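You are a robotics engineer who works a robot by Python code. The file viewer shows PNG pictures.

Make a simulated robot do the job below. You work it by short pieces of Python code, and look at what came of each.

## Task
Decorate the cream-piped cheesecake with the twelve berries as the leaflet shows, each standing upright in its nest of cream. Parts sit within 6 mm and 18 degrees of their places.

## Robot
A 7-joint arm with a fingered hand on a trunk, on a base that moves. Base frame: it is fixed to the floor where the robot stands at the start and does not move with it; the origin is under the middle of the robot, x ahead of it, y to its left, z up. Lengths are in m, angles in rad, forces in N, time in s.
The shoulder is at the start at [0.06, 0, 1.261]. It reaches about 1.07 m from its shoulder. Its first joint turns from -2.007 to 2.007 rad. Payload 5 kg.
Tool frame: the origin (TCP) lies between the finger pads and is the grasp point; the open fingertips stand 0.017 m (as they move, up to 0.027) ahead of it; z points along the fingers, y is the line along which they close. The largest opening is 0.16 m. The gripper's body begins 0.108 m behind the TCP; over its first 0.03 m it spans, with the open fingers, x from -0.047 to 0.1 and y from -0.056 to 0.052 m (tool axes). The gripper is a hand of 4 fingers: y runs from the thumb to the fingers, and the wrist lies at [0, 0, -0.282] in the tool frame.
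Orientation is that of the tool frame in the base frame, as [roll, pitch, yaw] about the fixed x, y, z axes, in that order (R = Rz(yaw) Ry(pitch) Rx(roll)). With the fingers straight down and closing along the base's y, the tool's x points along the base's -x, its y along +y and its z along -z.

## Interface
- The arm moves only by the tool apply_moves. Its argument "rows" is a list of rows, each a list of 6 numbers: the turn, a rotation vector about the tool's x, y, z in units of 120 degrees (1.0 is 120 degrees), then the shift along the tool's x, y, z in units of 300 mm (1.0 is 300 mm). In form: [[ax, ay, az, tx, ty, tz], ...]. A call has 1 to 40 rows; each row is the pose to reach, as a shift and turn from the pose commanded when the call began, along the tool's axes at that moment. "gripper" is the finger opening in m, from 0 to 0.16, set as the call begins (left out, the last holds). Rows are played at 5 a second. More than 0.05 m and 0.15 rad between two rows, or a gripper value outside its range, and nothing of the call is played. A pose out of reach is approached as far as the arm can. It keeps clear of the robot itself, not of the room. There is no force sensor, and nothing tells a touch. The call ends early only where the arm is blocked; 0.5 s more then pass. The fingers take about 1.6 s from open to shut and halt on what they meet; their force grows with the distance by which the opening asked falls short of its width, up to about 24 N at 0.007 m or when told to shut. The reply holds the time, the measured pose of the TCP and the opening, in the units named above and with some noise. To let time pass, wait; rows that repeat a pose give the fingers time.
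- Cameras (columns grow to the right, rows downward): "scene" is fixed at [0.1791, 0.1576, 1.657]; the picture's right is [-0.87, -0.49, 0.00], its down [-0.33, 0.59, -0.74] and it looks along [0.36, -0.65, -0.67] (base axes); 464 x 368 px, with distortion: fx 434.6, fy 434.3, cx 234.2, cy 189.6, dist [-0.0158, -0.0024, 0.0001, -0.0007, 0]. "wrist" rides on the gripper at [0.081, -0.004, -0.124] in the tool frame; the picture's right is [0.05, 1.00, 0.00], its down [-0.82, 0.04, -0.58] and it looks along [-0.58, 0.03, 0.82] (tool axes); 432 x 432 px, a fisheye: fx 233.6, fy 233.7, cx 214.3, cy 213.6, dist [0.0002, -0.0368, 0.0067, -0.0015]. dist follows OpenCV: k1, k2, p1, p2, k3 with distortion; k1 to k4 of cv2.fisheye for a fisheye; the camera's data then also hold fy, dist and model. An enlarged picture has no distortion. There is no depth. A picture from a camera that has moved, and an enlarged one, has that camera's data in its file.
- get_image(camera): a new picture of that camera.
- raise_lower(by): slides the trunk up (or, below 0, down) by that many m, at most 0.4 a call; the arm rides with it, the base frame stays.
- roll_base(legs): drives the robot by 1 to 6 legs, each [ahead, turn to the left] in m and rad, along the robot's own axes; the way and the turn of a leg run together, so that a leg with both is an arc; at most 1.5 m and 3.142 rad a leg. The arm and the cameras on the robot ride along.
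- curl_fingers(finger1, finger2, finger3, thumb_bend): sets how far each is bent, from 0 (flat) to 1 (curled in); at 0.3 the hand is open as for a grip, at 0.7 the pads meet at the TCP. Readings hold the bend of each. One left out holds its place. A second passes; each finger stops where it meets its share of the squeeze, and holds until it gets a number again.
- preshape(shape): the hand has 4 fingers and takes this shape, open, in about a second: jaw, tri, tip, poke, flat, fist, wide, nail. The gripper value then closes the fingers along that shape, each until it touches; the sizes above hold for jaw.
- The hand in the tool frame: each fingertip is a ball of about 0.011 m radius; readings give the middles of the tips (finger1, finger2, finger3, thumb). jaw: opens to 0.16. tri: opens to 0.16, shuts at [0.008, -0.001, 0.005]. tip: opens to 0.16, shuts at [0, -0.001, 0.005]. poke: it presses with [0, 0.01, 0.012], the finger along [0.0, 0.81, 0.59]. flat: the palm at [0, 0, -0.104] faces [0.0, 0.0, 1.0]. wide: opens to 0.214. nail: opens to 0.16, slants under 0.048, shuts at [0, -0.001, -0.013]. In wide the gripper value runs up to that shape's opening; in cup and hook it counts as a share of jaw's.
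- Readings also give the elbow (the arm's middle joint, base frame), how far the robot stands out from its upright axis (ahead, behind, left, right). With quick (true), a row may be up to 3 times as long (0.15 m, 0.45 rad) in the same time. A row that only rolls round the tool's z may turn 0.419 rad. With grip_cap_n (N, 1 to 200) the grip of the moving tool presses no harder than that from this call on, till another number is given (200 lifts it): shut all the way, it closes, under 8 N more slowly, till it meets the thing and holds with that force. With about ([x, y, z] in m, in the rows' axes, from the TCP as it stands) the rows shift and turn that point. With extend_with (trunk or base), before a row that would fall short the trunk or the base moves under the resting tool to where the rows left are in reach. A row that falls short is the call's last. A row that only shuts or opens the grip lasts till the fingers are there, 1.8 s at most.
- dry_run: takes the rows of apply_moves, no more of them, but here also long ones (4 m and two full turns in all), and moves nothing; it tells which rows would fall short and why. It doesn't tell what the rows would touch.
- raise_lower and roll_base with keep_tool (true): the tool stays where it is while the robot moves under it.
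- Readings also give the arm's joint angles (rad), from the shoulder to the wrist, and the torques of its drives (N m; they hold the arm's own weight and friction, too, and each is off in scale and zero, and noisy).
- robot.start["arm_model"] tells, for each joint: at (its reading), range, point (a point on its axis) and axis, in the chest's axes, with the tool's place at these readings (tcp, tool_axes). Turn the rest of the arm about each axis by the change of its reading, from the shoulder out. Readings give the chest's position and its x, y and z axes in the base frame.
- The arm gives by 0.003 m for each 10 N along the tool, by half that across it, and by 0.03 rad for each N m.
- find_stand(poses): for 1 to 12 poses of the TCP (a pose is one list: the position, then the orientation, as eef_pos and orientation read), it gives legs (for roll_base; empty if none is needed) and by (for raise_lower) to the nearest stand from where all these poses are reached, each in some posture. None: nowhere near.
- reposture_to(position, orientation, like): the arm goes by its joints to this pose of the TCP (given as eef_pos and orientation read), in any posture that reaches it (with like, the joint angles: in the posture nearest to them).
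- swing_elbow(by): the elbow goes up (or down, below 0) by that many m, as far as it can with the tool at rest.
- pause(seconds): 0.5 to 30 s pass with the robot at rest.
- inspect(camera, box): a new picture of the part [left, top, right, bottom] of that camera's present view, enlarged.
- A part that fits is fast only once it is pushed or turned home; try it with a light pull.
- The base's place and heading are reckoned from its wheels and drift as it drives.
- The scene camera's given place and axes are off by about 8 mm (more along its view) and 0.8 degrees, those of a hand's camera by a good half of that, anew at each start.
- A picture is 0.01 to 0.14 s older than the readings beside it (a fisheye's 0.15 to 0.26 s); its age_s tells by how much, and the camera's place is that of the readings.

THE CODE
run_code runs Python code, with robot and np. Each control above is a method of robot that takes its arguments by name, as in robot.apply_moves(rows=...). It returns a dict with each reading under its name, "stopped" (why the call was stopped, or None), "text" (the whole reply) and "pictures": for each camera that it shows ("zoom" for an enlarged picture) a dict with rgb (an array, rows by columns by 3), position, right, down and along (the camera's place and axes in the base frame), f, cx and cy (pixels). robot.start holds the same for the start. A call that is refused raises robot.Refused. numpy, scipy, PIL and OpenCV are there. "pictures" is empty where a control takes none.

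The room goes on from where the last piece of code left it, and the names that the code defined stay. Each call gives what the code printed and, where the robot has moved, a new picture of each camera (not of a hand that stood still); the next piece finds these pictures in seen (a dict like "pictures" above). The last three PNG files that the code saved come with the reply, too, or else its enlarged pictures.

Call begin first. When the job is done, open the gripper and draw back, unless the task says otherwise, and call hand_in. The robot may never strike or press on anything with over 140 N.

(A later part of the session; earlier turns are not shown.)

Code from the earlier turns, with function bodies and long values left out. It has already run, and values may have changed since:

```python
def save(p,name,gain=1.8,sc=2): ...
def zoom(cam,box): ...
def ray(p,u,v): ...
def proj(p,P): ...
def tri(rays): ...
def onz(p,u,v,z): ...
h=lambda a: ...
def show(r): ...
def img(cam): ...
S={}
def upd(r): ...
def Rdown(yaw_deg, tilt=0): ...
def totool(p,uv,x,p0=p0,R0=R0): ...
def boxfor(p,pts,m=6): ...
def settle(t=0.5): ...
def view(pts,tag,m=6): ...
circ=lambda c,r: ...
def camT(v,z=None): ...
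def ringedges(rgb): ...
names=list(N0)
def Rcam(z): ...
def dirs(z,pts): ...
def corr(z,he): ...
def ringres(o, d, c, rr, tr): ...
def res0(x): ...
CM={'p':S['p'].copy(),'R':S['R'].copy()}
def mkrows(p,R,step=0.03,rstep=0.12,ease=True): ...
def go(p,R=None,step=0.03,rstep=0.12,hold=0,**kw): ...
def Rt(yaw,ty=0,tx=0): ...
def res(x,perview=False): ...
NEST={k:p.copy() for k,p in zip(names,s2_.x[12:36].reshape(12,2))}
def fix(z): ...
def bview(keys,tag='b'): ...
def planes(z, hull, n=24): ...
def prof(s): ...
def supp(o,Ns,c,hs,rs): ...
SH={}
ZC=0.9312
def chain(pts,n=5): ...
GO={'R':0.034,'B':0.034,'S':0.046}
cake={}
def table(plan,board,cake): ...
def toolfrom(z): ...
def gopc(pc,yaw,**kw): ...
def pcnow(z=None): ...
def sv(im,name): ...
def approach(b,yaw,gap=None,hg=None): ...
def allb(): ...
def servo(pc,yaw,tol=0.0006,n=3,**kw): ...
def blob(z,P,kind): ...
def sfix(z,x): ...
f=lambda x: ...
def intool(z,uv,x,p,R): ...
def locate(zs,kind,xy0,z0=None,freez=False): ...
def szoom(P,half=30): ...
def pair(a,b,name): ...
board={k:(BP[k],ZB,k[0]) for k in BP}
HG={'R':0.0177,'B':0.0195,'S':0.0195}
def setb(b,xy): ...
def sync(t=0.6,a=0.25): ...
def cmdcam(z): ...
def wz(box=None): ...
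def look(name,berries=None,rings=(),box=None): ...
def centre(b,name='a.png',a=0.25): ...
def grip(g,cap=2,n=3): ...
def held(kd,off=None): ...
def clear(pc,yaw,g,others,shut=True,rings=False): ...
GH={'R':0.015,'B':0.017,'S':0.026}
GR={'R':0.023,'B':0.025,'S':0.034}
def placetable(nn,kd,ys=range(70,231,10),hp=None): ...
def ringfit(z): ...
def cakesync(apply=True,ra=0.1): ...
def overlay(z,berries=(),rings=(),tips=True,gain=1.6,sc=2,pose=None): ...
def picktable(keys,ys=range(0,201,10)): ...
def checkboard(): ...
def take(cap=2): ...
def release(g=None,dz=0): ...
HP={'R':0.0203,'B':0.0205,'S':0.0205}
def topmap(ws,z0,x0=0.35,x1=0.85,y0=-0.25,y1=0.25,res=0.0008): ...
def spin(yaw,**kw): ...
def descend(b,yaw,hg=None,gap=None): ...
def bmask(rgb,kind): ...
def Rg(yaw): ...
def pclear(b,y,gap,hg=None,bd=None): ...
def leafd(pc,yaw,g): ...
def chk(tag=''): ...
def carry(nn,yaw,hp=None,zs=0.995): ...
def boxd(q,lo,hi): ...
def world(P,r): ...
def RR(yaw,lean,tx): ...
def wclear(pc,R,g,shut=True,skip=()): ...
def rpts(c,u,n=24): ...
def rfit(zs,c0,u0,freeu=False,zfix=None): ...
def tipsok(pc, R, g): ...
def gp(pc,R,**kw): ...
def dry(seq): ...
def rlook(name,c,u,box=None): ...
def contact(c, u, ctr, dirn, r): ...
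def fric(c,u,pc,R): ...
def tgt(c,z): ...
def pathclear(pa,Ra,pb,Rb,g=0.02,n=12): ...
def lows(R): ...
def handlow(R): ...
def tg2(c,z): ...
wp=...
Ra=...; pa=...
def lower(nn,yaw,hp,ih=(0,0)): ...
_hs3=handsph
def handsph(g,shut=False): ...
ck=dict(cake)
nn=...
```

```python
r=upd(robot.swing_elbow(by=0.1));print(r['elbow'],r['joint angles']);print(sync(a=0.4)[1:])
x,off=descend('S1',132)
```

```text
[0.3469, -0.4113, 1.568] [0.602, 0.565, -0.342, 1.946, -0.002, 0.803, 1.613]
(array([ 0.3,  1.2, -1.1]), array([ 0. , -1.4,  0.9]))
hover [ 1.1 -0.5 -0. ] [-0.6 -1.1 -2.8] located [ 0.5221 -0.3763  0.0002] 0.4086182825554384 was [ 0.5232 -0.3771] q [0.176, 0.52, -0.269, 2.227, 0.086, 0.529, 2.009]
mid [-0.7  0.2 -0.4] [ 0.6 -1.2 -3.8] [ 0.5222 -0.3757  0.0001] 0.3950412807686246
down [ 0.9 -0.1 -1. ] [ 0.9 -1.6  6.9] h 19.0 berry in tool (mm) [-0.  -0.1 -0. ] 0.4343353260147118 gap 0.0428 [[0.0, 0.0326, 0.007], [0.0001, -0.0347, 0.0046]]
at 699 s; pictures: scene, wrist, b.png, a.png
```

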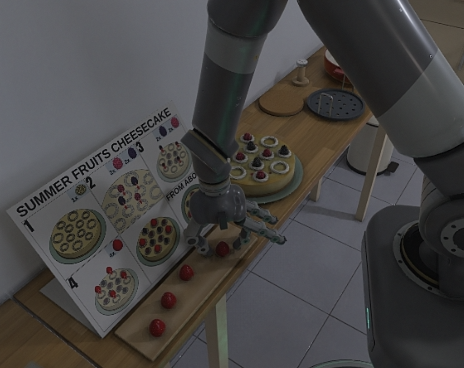

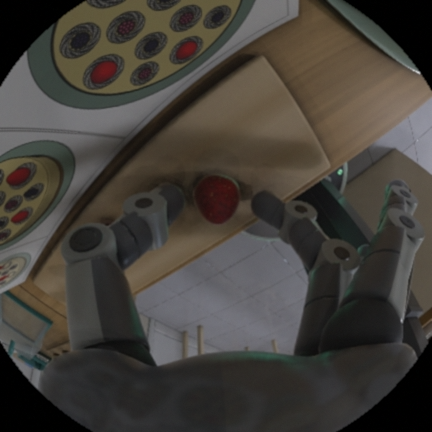

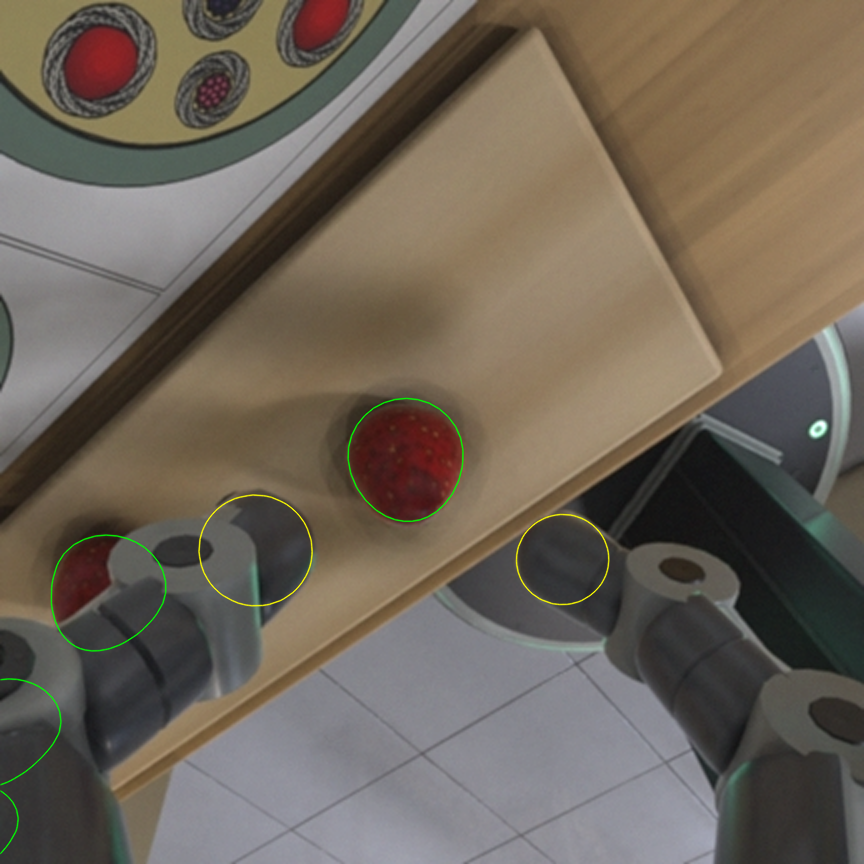

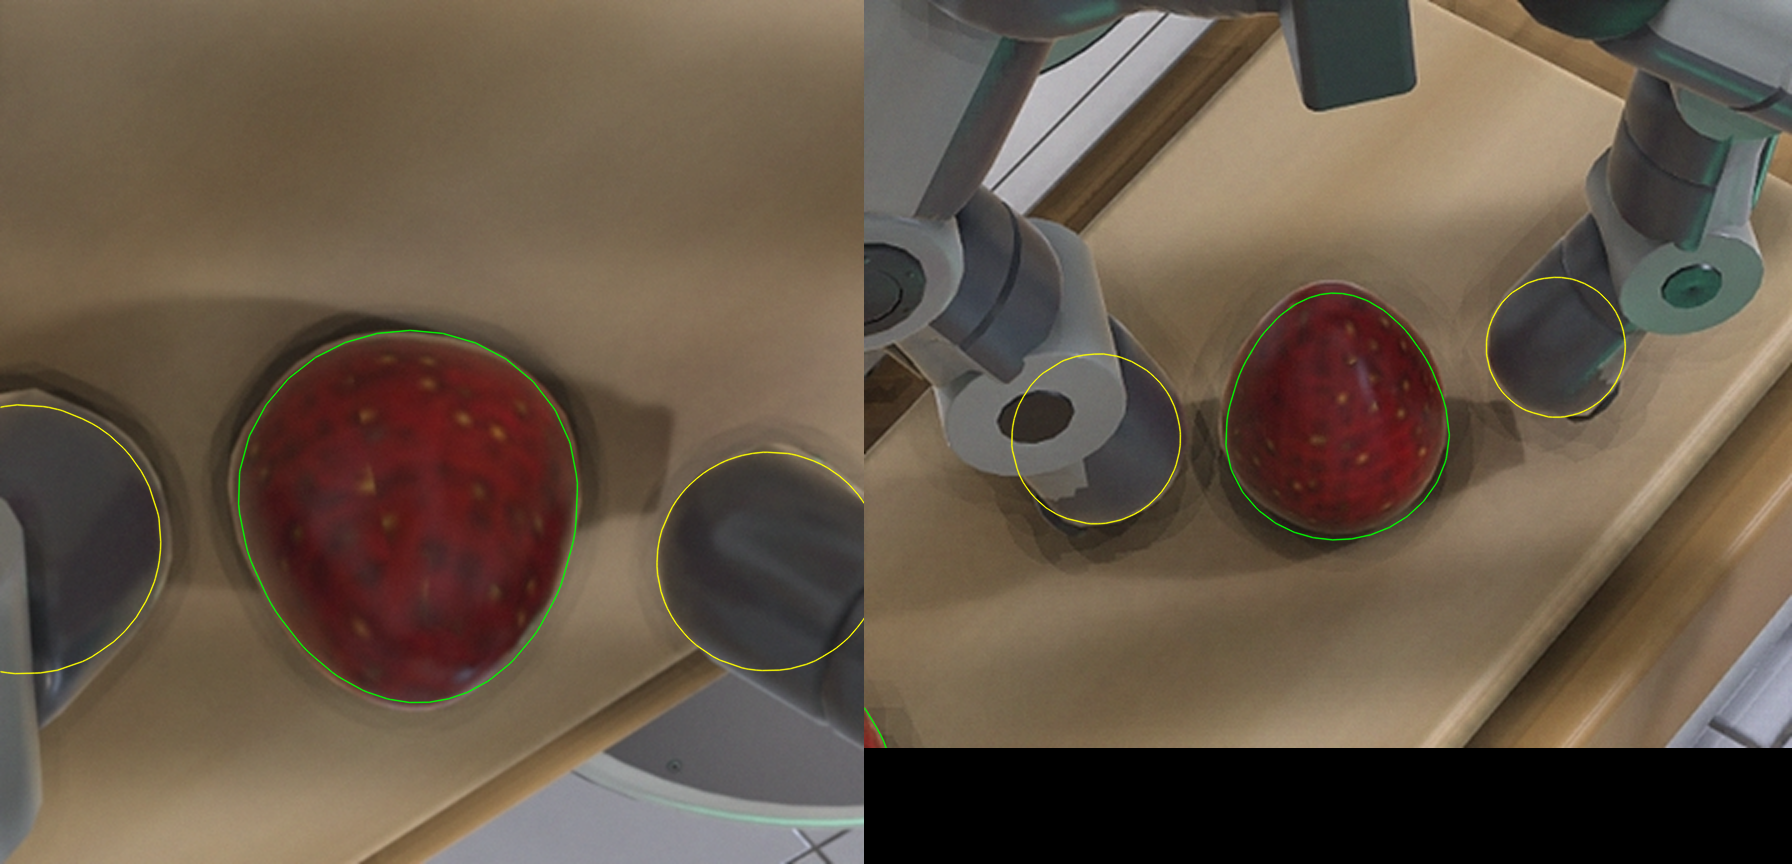

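```python
def take2(cap=3,n=3):
    b=S['b'];kd=b[0];yaw=S['yaw']
    grip(0.0,cap);settle(1.0);g0=S['r']['finger_gap'];gopc(pcnow()+[0,0,0.005],yaw,step=0.003);oo=[]
    for i in range(n):
        settle(2.0);z=wz();x,e=locate([z],kd,pcnow()[:2],pcnow()[2]-S['hg']);o=CM['R'].T@(np.r_[x[:2],pcnow()[2]]-pcnow())*1000;oo.append(o[:2]);print(g0,S['r']['finger_gap'],o.round(2),round(e,2))
    look('a.png',held(kd));chk('take');S['ih']=oo[-1];return np.linalg.norm(oo[-1]-oo[0])
print(take2());show(S['r'])
```

```text
0.0242 0.0241 [0.03 0.84 0.04] 0.43
0.0242 0.0241 [0.05 0.95 0.05] 0.42
0.0242 0.0241 [0.03 0.95 0.05] 0.4
0.10799851585325745
{'t': 708.3, 'eef_pos': [0.5238, -0.3751, 0.9173], 'orientation': [3.088, 0.001, -0.843], 'finger_gap': 0.0241, 'bend': [0.15, 0.63, 0.14, 0.64], 'fingertips': [[0.0302, 0.1102, -0.0039], [-0.0008, 0.0232, 0.0068], [-0.0293, 0.1116, -0.0038], [-0.0001, -0.0263, 0.0051]], 'stopped': None}
at 708 s; pictures: scene, wrist, a.png
```

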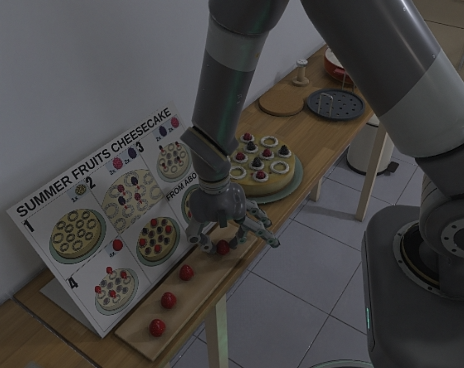

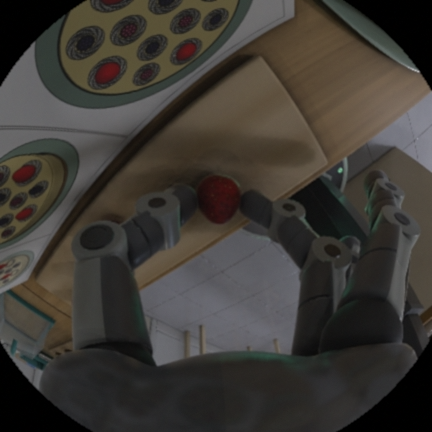

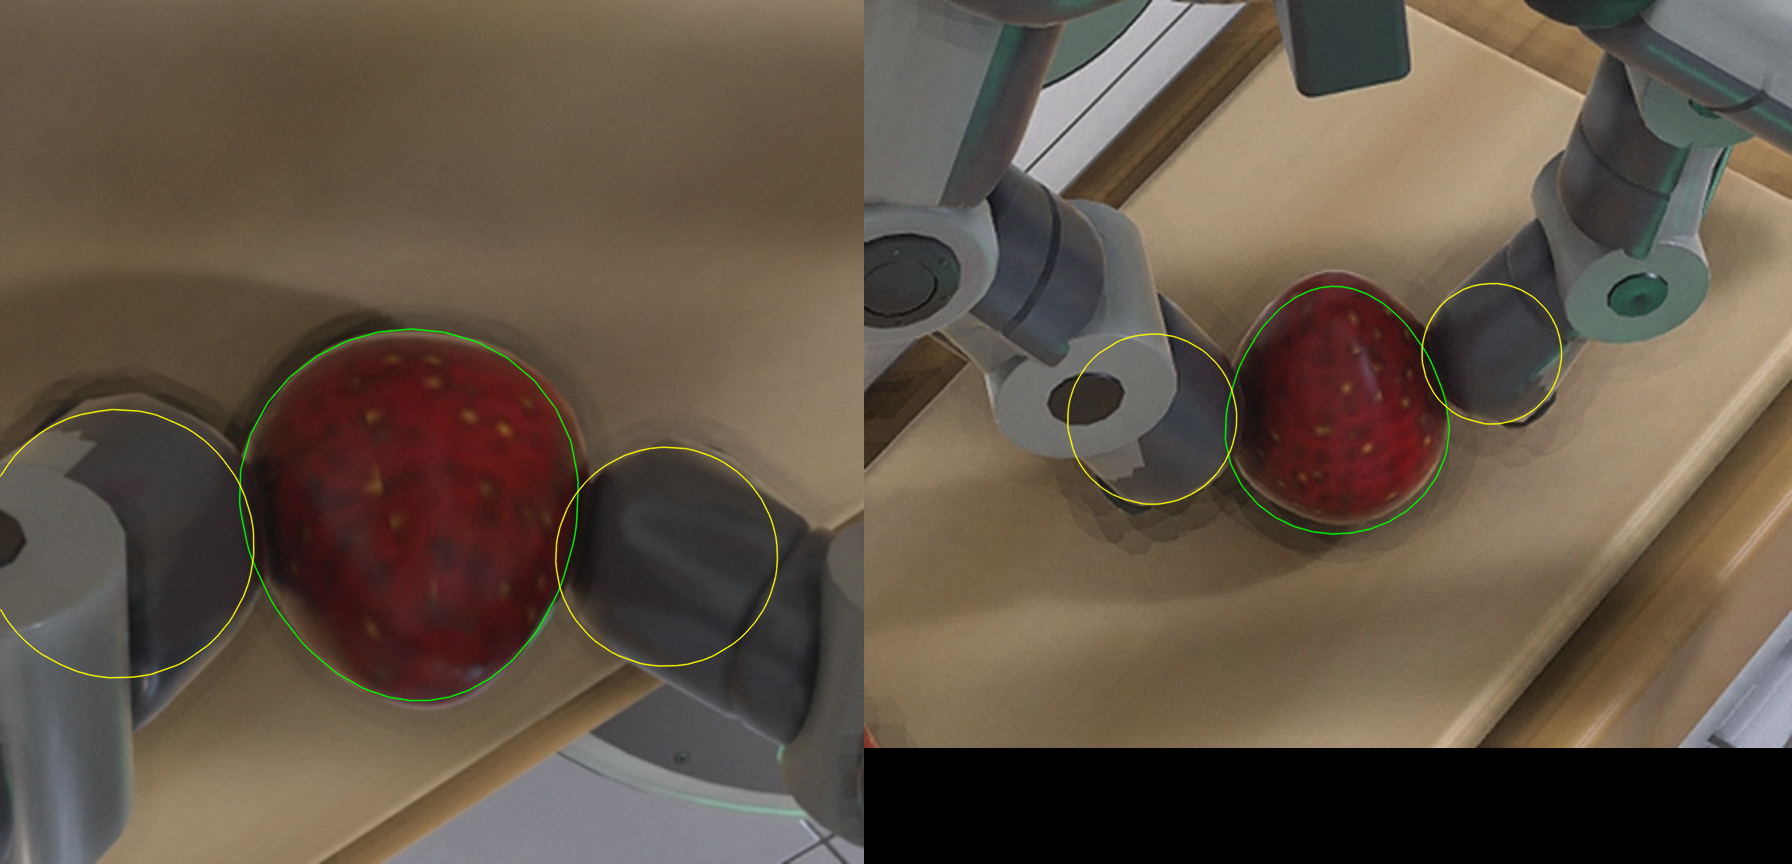

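```python
def carry2(nn,yaw,hp,pre=()):
    board.pop(S['b'],None);S['nn']=nn;y0=S['yaw'];p=pcnow()
    wp=[(np.r_[p[:2],0.96],y0)]+list(pre)+[(np.array([0.525,-0.48,0.965]),y0),(np.array([0.53,-0.55,0.997]),(y0+yaw)/2)]
    if NEST[nn][0]>0.62: wp.append((np.array([0.60,-0.67,0.997]),yaw))
    wp.append((np.r_[NEST[nn],0.997],yaw))
    cl=[pathclear(a[0],Rg(a[1]),b[0],Rg(b[1]),0.027) for a,b in zip(wp[:-1],wp[1:])];print([(round(c*1000),k) for c,k in cl]);assert min(cl)[0]>0.012
    for p,y in wp: gopc(p,y,step=0.014,rstep=0.06);S['yaw']=y;chk(str(p))
    gopc(np.r_[NEST[nn],0.985],yaw,step=0.006)
    cakesync();o=Rg(yaw)@np.r_[S['ih'],0]/1000;gopc(np.r_[NEST[nn]-o[:2],ZC+hp+0.02],yaw,step=0.006)
    lower(nn,yaw,hp,S['ih'])
S['ih']=np.array([0.4,0.6])
carry2('S_back',142,0.0204)
```

```text
[(52, 'cake'), (46, 'cake'), (28, 'i_fl'), (26, 'i_br')]
cake fit mm [-1.2 -0.3  1.4] mrad [ 4.9 -4.6 -1. ] res 0.23 823 12 reading [0.8 0.6 0.8]
cake fit mm [ 0.  -0.4  0.2] mrad [ 3.5 -5.6 -0.8] res 0.23 776 11 reading [ 0.8  0.2 -1.4]
cake fit mm [ 0.1 -0.7 -0.7] mrad [-0.7  0.8 -0. ] res 0.23 698 11 reading [ 1.8  0.1 -2.4]
cake fit mm [-0.  0.  1.] mrad [-0.2 -0.3  0.2] res 0.22 657 11 reading [2.3 1.8 0.3]
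berry at [-0.   0.  21.5] gap 0.0249
at 728 s; pictures: scene, wrist, c.png
```

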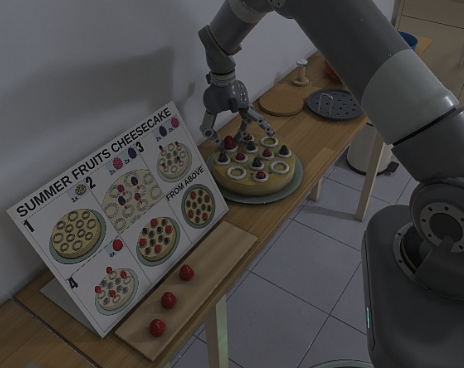

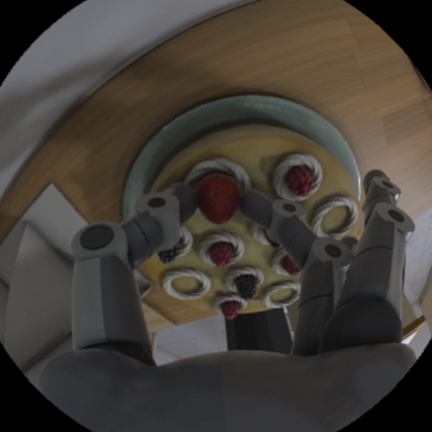

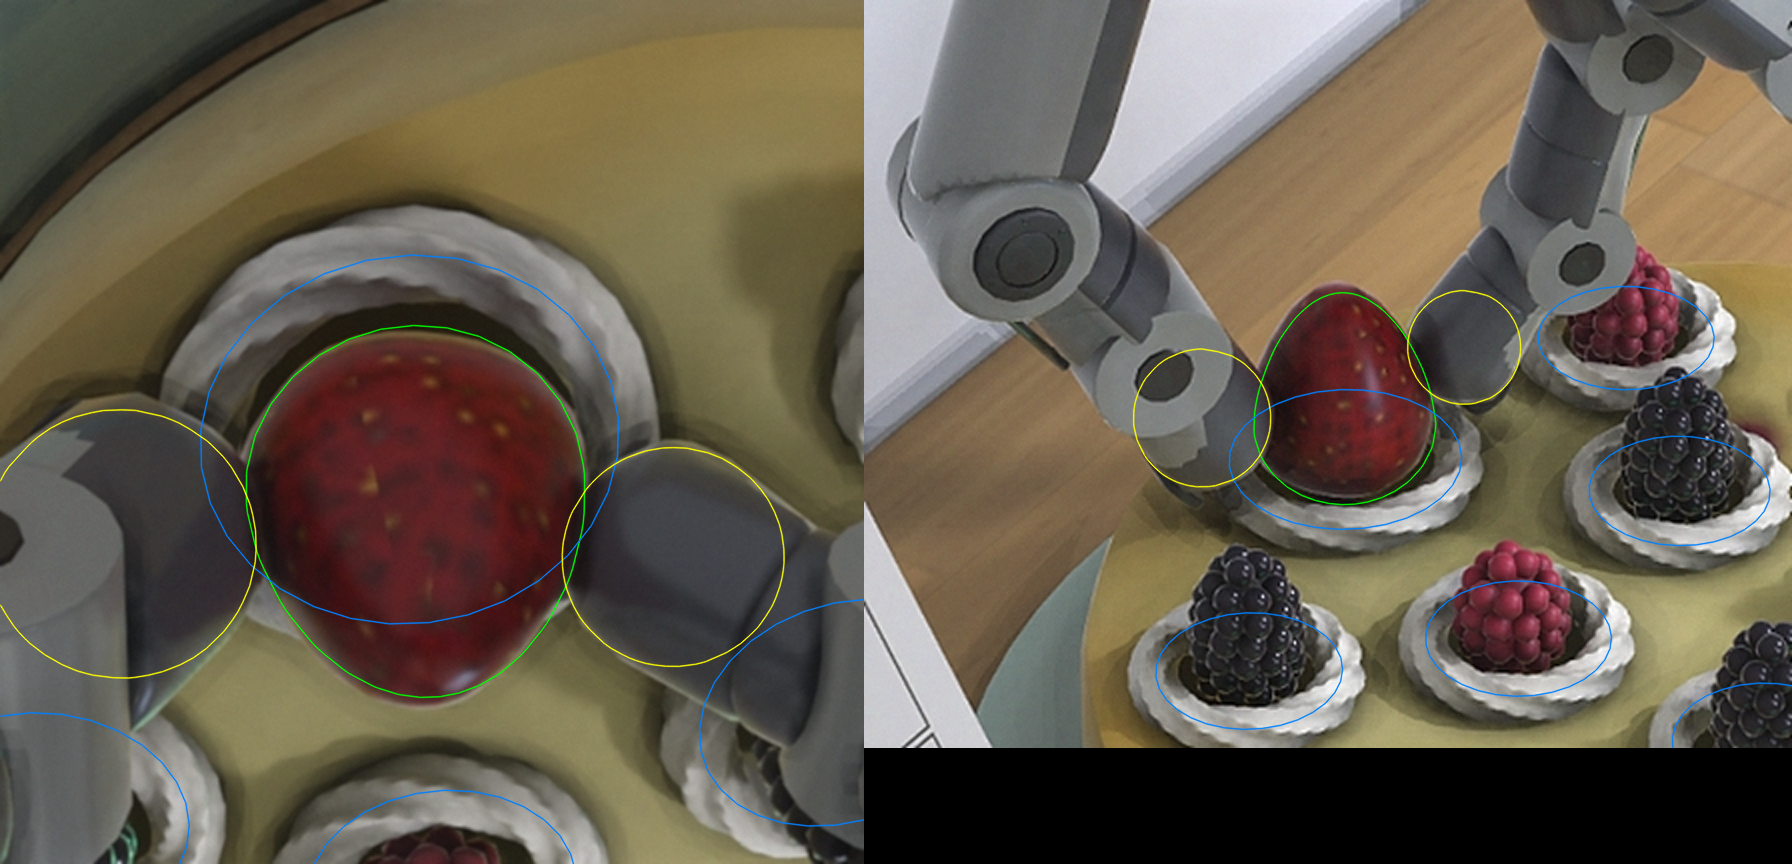

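```python
import inspect as _i
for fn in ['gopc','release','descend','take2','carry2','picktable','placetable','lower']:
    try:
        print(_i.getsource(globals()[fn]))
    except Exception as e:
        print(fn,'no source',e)
print(pcnow(),S)
print(NEST)
print(board,cake)
```

```text
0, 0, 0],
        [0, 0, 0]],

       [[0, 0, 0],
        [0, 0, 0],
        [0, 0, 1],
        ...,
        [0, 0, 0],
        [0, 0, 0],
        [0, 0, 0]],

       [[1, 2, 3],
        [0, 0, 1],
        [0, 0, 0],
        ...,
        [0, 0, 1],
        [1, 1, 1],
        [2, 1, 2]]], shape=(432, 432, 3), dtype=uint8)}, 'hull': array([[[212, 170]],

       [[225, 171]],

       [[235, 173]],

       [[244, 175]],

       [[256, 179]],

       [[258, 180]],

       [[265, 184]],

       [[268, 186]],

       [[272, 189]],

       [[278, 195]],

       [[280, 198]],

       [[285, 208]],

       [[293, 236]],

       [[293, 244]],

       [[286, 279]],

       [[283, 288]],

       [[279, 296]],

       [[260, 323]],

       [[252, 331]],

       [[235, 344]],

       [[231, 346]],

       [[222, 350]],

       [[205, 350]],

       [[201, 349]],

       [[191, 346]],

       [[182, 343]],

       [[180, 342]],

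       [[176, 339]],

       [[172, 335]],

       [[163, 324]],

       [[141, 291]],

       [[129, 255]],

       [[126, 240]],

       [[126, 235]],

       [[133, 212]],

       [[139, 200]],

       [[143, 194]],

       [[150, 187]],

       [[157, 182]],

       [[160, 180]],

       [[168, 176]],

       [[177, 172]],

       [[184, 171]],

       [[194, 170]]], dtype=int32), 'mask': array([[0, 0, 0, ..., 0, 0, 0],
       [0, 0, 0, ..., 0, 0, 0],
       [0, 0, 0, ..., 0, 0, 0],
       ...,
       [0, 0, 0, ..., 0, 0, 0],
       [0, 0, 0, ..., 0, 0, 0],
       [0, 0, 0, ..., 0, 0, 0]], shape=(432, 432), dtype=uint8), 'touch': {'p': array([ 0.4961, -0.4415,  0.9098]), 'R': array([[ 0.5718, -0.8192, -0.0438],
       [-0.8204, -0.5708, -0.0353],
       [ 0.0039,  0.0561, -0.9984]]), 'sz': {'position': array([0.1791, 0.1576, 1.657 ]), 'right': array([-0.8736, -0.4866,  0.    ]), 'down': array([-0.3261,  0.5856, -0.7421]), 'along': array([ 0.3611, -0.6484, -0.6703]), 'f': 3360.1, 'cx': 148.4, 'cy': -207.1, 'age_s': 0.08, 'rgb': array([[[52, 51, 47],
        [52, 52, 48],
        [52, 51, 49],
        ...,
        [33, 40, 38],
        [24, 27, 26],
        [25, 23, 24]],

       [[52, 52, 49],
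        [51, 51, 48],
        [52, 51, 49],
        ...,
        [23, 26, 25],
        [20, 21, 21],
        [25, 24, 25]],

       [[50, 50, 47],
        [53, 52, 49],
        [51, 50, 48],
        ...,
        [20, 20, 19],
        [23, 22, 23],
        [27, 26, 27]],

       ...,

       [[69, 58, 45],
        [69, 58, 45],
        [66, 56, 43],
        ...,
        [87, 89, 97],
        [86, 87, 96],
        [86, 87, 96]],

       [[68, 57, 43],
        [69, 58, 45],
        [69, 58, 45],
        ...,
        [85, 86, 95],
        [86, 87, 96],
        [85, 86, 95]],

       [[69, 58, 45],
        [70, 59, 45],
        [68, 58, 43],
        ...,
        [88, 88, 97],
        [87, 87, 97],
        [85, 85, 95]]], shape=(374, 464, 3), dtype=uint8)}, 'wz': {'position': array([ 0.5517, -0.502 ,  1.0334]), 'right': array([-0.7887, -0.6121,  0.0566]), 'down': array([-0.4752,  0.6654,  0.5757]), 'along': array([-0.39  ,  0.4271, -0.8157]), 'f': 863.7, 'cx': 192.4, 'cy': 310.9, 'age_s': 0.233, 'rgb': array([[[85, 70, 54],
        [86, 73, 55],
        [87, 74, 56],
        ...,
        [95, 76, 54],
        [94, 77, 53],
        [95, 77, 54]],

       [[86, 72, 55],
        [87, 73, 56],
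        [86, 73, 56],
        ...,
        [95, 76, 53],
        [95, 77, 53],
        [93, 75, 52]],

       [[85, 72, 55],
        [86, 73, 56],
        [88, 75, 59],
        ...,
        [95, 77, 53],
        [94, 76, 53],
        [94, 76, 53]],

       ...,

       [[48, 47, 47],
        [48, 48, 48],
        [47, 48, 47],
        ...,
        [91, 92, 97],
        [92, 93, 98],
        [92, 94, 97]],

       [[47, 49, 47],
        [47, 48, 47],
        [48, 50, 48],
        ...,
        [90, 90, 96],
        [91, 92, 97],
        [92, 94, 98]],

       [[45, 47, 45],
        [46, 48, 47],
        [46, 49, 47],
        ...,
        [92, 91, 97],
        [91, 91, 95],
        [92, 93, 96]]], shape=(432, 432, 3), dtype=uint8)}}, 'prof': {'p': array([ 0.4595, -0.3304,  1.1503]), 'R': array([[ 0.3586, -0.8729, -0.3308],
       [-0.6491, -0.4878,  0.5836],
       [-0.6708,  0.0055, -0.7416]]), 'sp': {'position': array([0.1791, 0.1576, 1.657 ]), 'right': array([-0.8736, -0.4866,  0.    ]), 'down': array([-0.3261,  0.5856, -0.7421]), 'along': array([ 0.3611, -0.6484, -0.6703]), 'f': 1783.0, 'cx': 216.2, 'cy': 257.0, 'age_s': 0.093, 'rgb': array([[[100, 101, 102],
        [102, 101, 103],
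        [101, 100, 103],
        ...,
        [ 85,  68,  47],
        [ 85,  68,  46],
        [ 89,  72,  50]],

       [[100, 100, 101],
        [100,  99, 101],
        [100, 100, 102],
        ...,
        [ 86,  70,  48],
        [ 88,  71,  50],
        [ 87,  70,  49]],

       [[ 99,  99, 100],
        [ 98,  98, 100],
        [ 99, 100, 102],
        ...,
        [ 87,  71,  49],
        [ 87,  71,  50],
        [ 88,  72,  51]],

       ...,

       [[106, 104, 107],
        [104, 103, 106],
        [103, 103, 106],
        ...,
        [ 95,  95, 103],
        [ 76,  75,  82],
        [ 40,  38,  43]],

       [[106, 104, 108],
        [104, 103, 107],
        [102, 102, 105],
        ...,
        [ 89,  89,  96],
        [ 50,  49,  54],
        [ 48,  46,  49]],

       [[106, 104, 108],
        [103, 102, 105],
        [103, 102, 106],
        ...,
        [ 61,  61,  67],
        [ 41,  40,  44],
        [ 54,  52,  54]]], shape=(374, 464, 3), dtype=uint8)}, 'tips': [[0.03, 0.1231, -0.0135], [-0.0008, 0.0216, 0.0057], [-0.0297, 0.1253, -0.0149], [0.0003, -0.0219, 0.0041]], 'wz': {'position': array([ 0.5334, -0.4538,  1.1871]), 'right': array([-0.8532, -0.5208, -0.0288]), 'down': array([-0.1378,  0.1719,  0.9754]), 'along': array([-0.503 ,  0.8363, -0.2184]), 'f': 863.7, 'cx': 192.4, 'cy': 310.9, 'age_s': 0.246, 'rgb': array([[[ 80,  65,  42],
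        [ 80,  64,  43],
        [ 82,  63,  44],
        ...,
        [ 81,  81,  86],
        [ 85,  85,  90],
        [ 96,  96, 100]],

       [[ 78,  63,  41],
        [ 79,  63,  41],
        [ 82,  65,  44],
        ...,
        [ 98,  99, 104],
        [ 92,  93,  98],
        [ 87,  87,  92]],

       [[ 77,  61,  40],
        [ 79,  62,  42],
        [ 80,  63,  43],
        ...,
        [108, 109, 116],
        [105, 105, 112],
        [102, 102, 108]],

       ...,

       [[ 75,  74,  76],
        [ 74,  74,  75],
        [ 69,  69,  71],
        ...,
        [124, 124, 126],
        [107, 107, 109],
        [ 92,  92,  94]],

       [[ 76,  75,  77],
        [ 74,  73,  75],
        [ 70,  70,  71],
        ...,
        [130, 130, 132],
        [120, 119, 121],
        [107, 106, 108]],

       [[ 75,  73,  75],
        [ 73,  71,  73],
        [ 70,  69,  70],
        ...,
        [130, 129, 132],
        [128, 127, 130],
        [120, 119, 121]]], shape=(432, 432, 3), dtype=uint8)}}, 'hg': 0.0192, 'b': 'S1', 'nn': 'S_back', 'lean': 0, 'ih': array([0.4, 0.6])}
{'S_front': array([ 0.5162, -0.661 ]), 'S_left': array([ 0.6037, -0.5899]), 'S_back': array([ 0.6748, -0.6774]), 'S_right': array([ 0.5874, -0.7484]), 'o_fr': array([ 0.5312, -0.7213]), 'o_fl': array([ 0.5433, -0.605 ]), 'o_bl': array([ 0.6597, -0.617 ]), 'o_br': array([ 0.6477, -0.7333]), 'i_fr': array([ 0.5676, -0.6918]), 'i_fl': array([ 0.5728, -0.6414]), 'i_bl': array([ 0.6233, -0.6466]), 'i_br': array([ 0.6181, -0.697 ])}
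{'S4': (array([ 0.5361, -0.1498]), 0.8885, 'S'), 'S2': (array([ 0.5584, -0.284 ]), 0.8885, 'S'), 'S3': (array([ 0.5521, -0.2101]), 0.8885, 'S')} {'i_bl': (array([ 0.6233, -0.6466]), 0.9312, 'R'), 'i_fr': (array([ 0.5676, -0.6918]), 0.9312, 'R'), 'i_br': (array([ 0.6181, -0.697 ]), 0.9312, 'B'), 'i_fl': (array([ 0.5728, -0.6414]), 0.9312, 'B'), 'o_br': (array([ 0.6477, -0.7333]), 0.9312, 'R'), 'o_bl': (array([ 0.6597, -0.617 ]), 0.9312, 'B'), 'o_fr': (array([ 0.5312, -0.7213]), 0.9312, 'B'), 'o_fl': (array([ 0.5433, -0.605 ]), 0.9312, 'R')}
at 728 s; pictures: none, as the robot has not moved
```

```python
print(pcnow(), S['yaw'])
gopc(pcnow()-[0,0,0.0013],142);settle(0.5)
print(pcnow())
release(0.034)
```

```text
[ 0.6748 -0.6766  0.9526] 142
[ 0.6748 -0.6766  0.9513]
cake fit mm [ 1.2  0.7 -1.4] mrad [-0.1  3.8 -0.4] res 0.24 793 12 reading [ 2.2  1.7 -2.6]
placed S_back [ 0.4 -0.3] 0.30033342886025
at 735 s; pictures: scene, wrist, a.png
```

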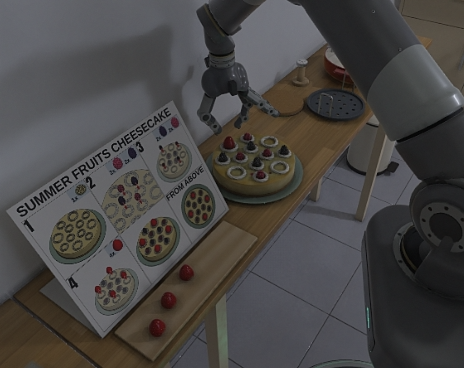

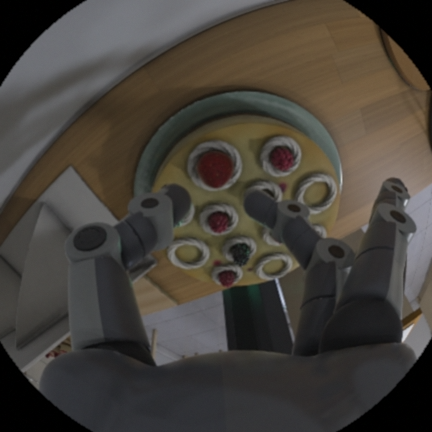

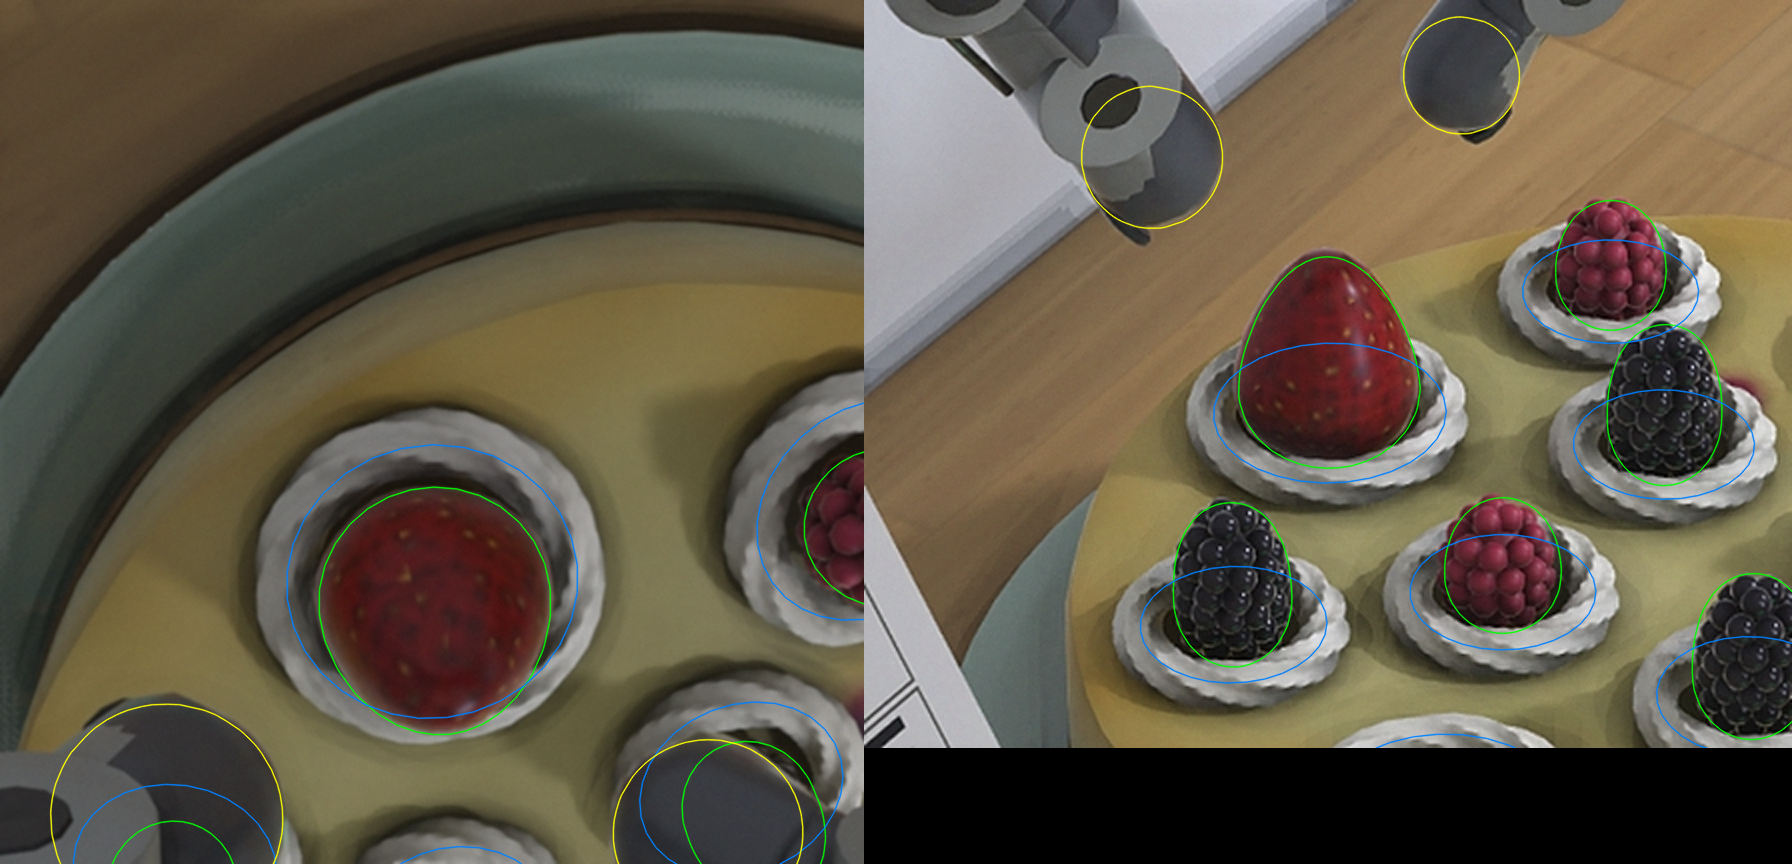

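```python
picktable(['S4','S3','S2'])
for nn in ['S_left','S_right','S_front']:
    placetable(nn,'S',range(90,171,10))
print([k for k in S.keys()])
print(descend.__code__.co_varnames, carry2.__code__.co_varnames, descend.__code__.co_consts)
```

```text
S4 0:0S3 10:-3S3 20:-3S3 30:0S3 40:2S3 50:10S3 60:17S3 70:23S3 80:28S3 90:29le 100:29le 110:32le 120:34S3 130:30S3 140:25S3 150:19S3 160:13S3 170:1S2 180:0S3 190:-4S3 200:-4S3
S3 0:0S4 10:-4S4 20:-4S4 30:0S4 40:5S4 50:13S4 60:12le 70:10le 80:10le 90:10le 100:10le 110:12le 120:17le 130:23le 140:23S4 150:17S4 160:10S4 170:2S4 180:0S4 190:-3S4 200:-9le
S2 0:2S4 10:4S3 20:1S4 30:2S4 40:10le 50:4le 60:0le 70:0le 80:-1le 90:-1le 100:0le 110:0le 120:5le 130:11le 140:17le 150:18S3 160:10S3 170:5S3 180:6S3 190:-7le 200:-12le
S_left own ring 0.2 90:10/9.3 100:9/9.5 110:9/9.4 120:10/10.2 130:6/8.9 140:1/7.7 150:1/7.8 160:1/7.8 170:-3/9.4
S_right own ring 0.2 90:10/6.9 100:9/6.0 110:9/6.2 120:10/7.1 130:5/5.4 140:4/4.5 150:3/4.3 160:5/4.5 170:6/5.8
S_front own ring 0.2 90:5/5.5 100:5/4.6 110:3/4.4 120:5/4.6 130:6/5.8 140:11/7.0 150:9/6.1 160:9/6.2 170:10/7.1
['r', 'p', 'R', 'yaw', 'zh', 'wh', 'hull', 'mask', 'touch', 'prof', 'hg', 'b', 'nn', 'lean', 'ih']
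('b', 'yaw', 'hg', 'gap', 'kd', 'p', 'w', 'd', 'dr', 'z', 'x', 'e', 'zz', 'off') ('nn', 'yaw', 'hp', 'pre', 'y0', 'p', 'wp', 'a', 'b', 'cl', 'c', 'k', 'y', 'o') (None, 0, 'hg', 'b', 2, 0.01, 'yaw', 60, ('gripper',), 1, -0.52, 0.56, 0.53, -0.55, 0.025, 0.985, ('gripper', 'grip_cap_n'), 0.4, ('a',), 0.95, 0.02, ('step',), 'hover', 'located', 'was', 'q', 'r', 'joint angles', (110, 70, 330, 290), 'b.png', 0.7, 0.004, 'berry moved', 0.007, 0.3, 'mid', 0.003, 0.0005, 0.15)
at 735 s; pictures: none, as the robot has not moved
```

```python
x,off=descend('S4',125)
print(x,off)
```

```text
hover [ 1.1  0.5 -0.1] [-1.1  5.  -2.1] located [ 0.5353 -0.1507  0.0001] 0.301465700434583 was [ 0.5361 -0.1498] q [-0.298, 0.6, -0.244, 2.053, 0.061, 0.656, 2.602]
mid [ 0.4  0.  -1.3] [-2.5 -3.3  6.6] [ 0.5353 -0.1498  0.0002] 0.42305046331046864
down [ 0.  -0.3 -0.1] [-1.7 -2.9  6.2] h 19.2 berry in tool (mm) [0.3 0.  0. ] 0.4106644078415792 gap 0.0435 [[0.0, 0.0318, 0.0073], [0.0002, -0.0342, 0.0037]]
[ 0.5355 -0.1501  0.0001] [0.0003 0.     0.    ]
at 748 s; pictures: scene, wrist, b.png, a.png
```

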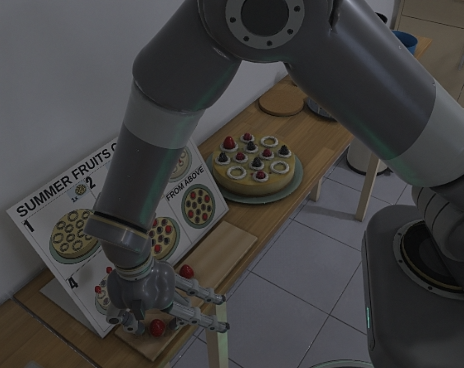

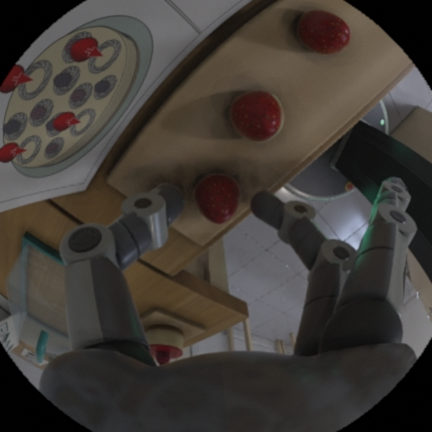

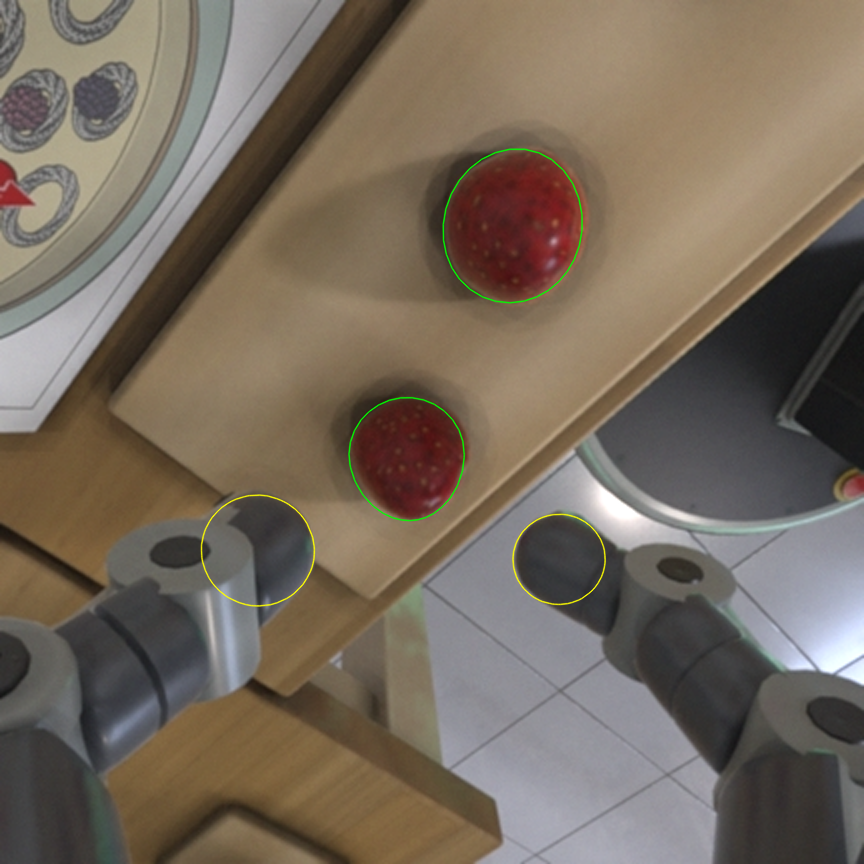

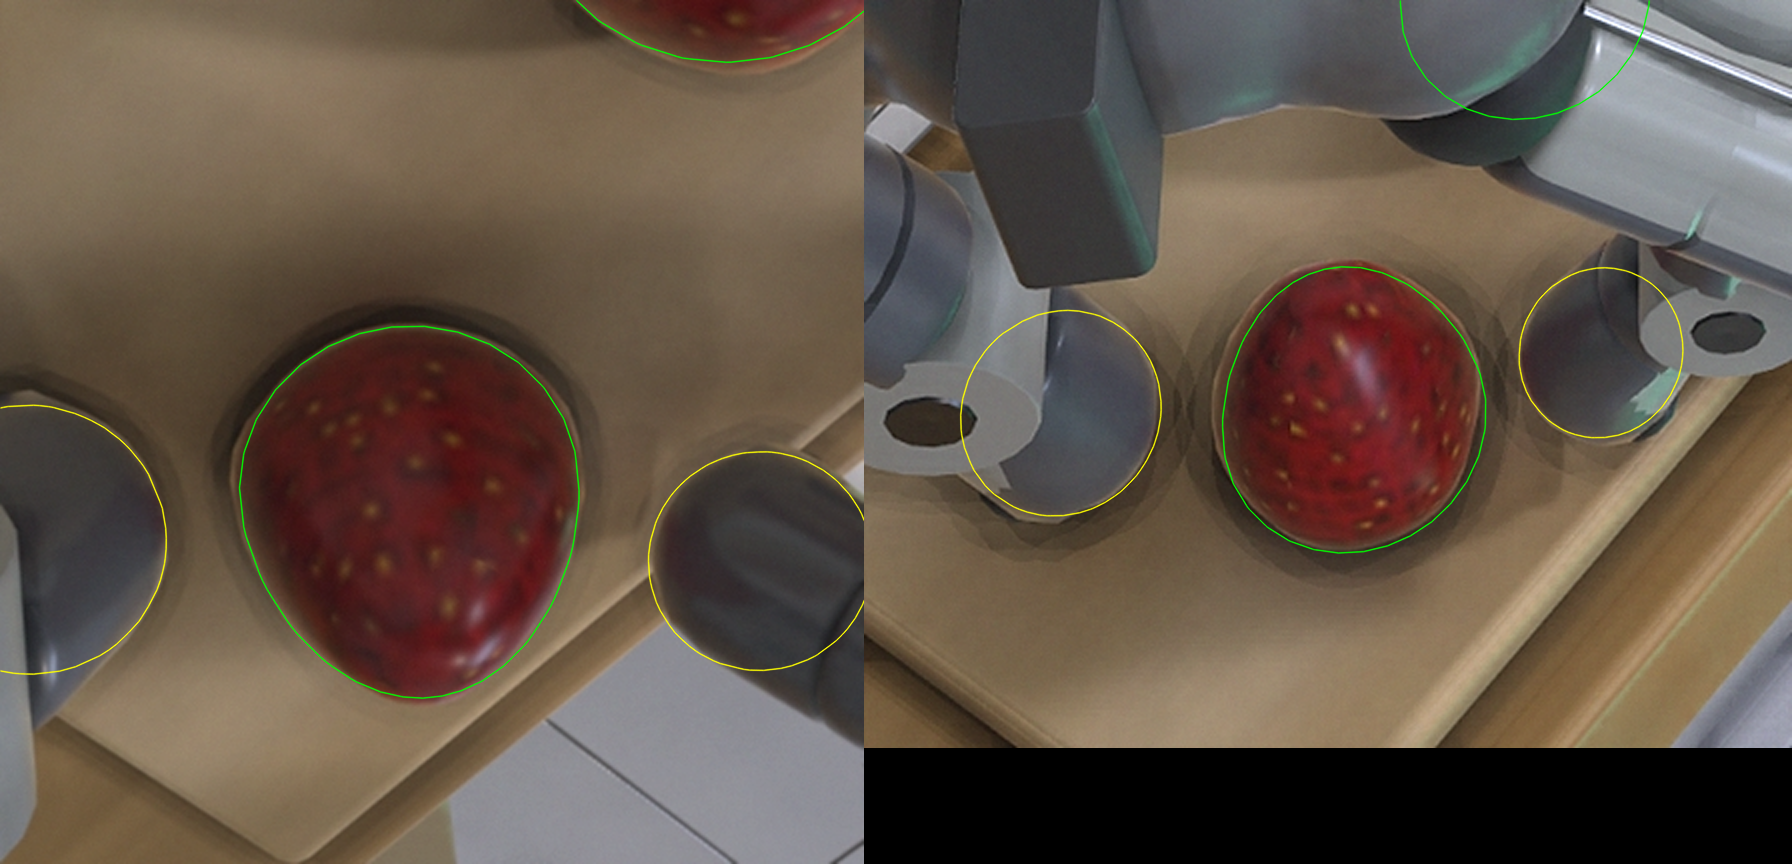

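```python
take2()
print(S['ih'])
```

```text
0.0248 0.0252 [ 0.2  -1.07 -0.06] 0.76
0.0248 0.0235 [ 0.39 -0.18 -0.01] 0.83
0.0248 0.0235 [ 0.4  -0.18 -0.01] 0.88
[ 0.4002 -0.182 ]
at 758 s; pictures: scene, wrist, a.png
```

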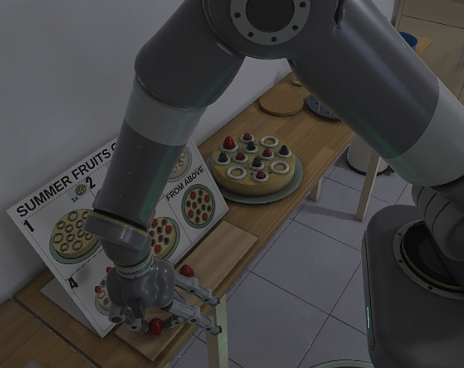

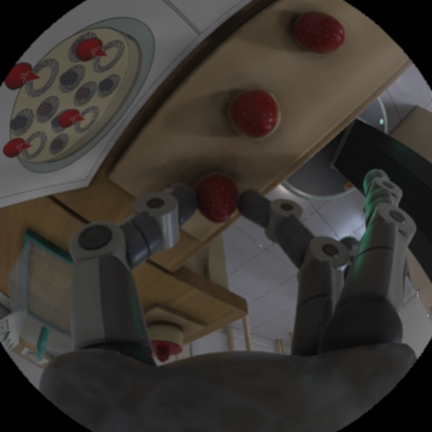

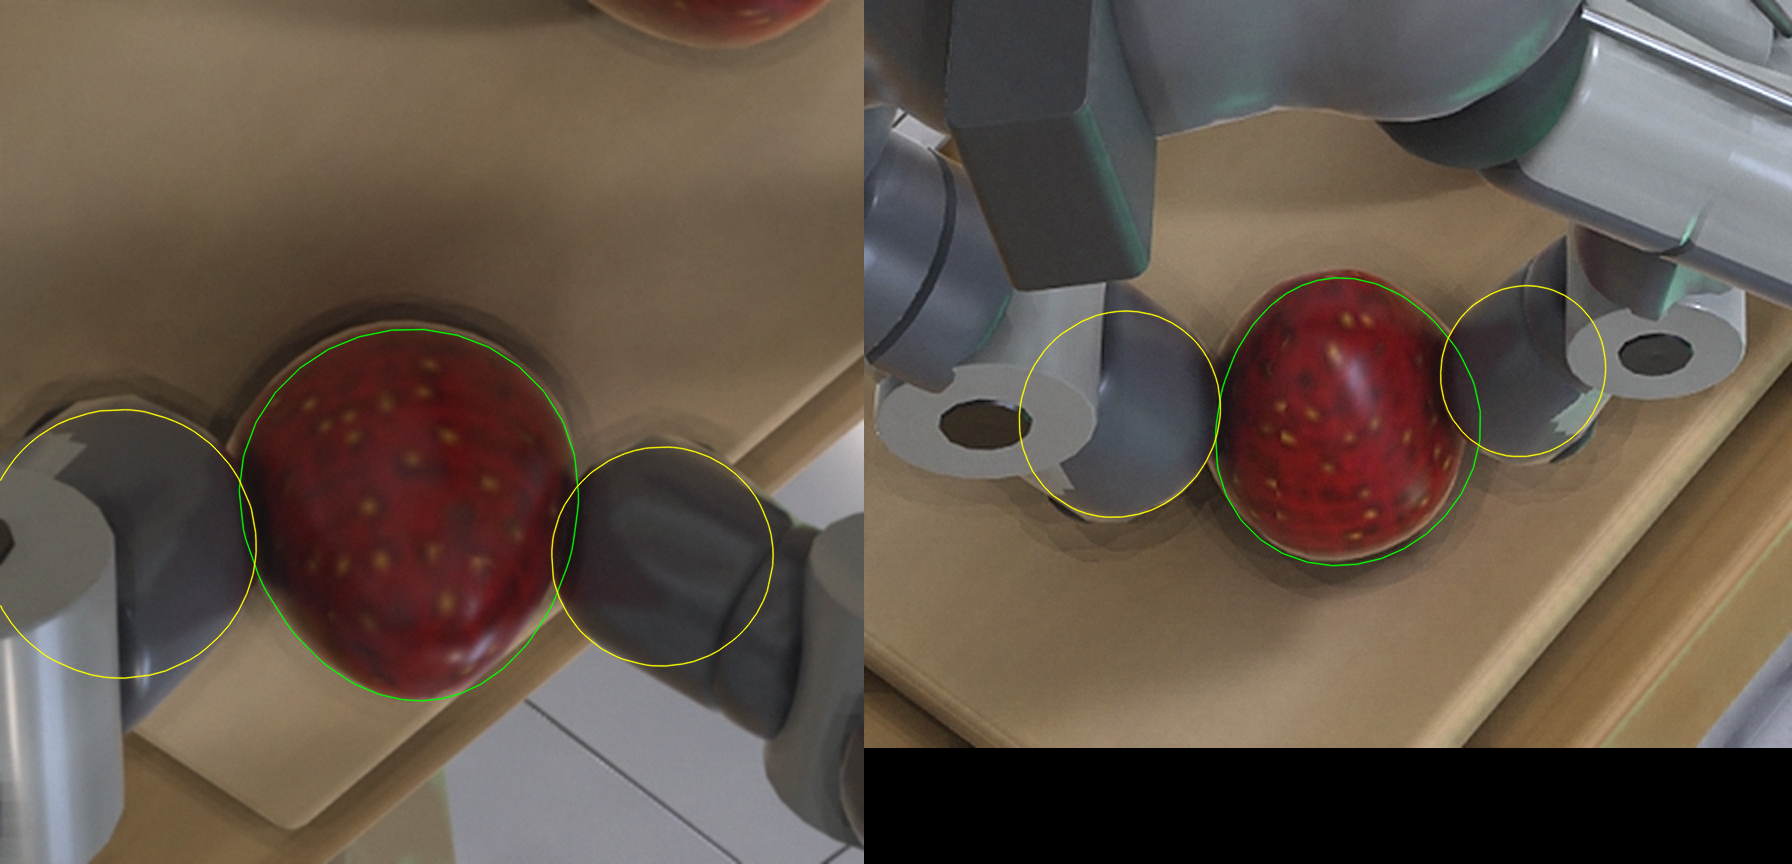

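```python
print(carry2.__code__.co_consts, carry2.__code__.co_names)
import dis
print(pcnow(), board.keys())
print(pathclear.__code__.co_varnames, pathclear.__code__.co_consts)
ins=[i for i in dis.get_instructions(carry2)]
print(' '.join((i.argrepr if i.argrepr else i.opname.split('_')[0].lower()) for i in ins)[:5000])
```

```text
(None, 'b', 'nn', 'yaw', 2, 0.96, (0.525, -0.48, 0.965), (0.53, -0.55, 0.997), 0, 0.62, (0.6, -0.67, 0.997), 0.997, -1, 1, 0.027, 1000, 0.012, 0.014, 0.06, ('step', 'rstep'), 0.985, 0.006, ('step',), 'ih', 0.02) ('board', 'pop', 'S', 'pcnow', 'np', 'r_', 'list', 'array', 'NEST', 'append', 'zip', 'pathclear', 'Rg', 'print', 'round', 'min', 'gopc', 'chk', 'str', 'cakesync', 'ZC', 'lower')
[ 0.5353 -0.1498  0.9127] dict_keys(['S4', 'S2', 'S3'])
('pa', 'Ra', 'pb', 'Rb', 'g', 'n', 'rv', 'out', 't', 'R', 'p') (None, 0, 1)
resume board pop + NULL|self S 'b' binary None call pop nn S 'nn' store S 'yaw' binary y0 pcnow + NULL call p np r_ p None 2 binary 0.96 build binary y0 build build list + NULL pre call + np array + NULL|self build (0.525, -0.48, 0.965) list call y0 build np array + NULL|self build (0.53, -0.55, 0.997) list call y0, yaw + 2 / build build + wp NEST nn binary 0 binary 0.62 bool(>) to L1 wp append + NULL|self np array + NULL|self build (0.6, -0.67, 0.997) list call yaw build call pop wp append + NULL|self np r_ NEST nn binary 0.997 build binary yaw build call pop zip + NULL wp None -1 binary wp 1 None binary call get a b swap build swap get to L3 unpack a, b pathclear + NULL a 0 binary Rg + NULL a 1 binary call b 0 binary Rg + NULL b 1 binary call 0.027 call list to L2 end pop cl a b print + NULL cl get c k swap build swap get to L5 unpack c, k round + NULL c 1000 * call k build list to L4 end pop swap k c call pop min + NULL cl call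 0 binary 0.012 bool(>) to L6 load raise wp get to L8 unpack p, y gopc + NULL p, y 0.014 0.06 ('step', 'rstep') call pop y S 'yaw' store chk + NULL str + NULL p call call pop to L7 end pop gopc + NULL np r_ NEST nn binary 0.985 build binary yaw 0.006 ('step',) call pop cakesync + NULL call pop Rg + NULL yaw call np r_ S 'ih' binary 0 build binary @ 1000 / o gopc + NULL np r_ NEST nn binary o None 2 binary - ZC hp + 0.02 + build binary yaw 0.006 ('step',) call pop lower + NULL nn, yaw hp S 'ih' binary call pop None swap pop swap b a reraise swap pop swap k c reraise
at 758 s; pictures: none, as the robot has not moved
```

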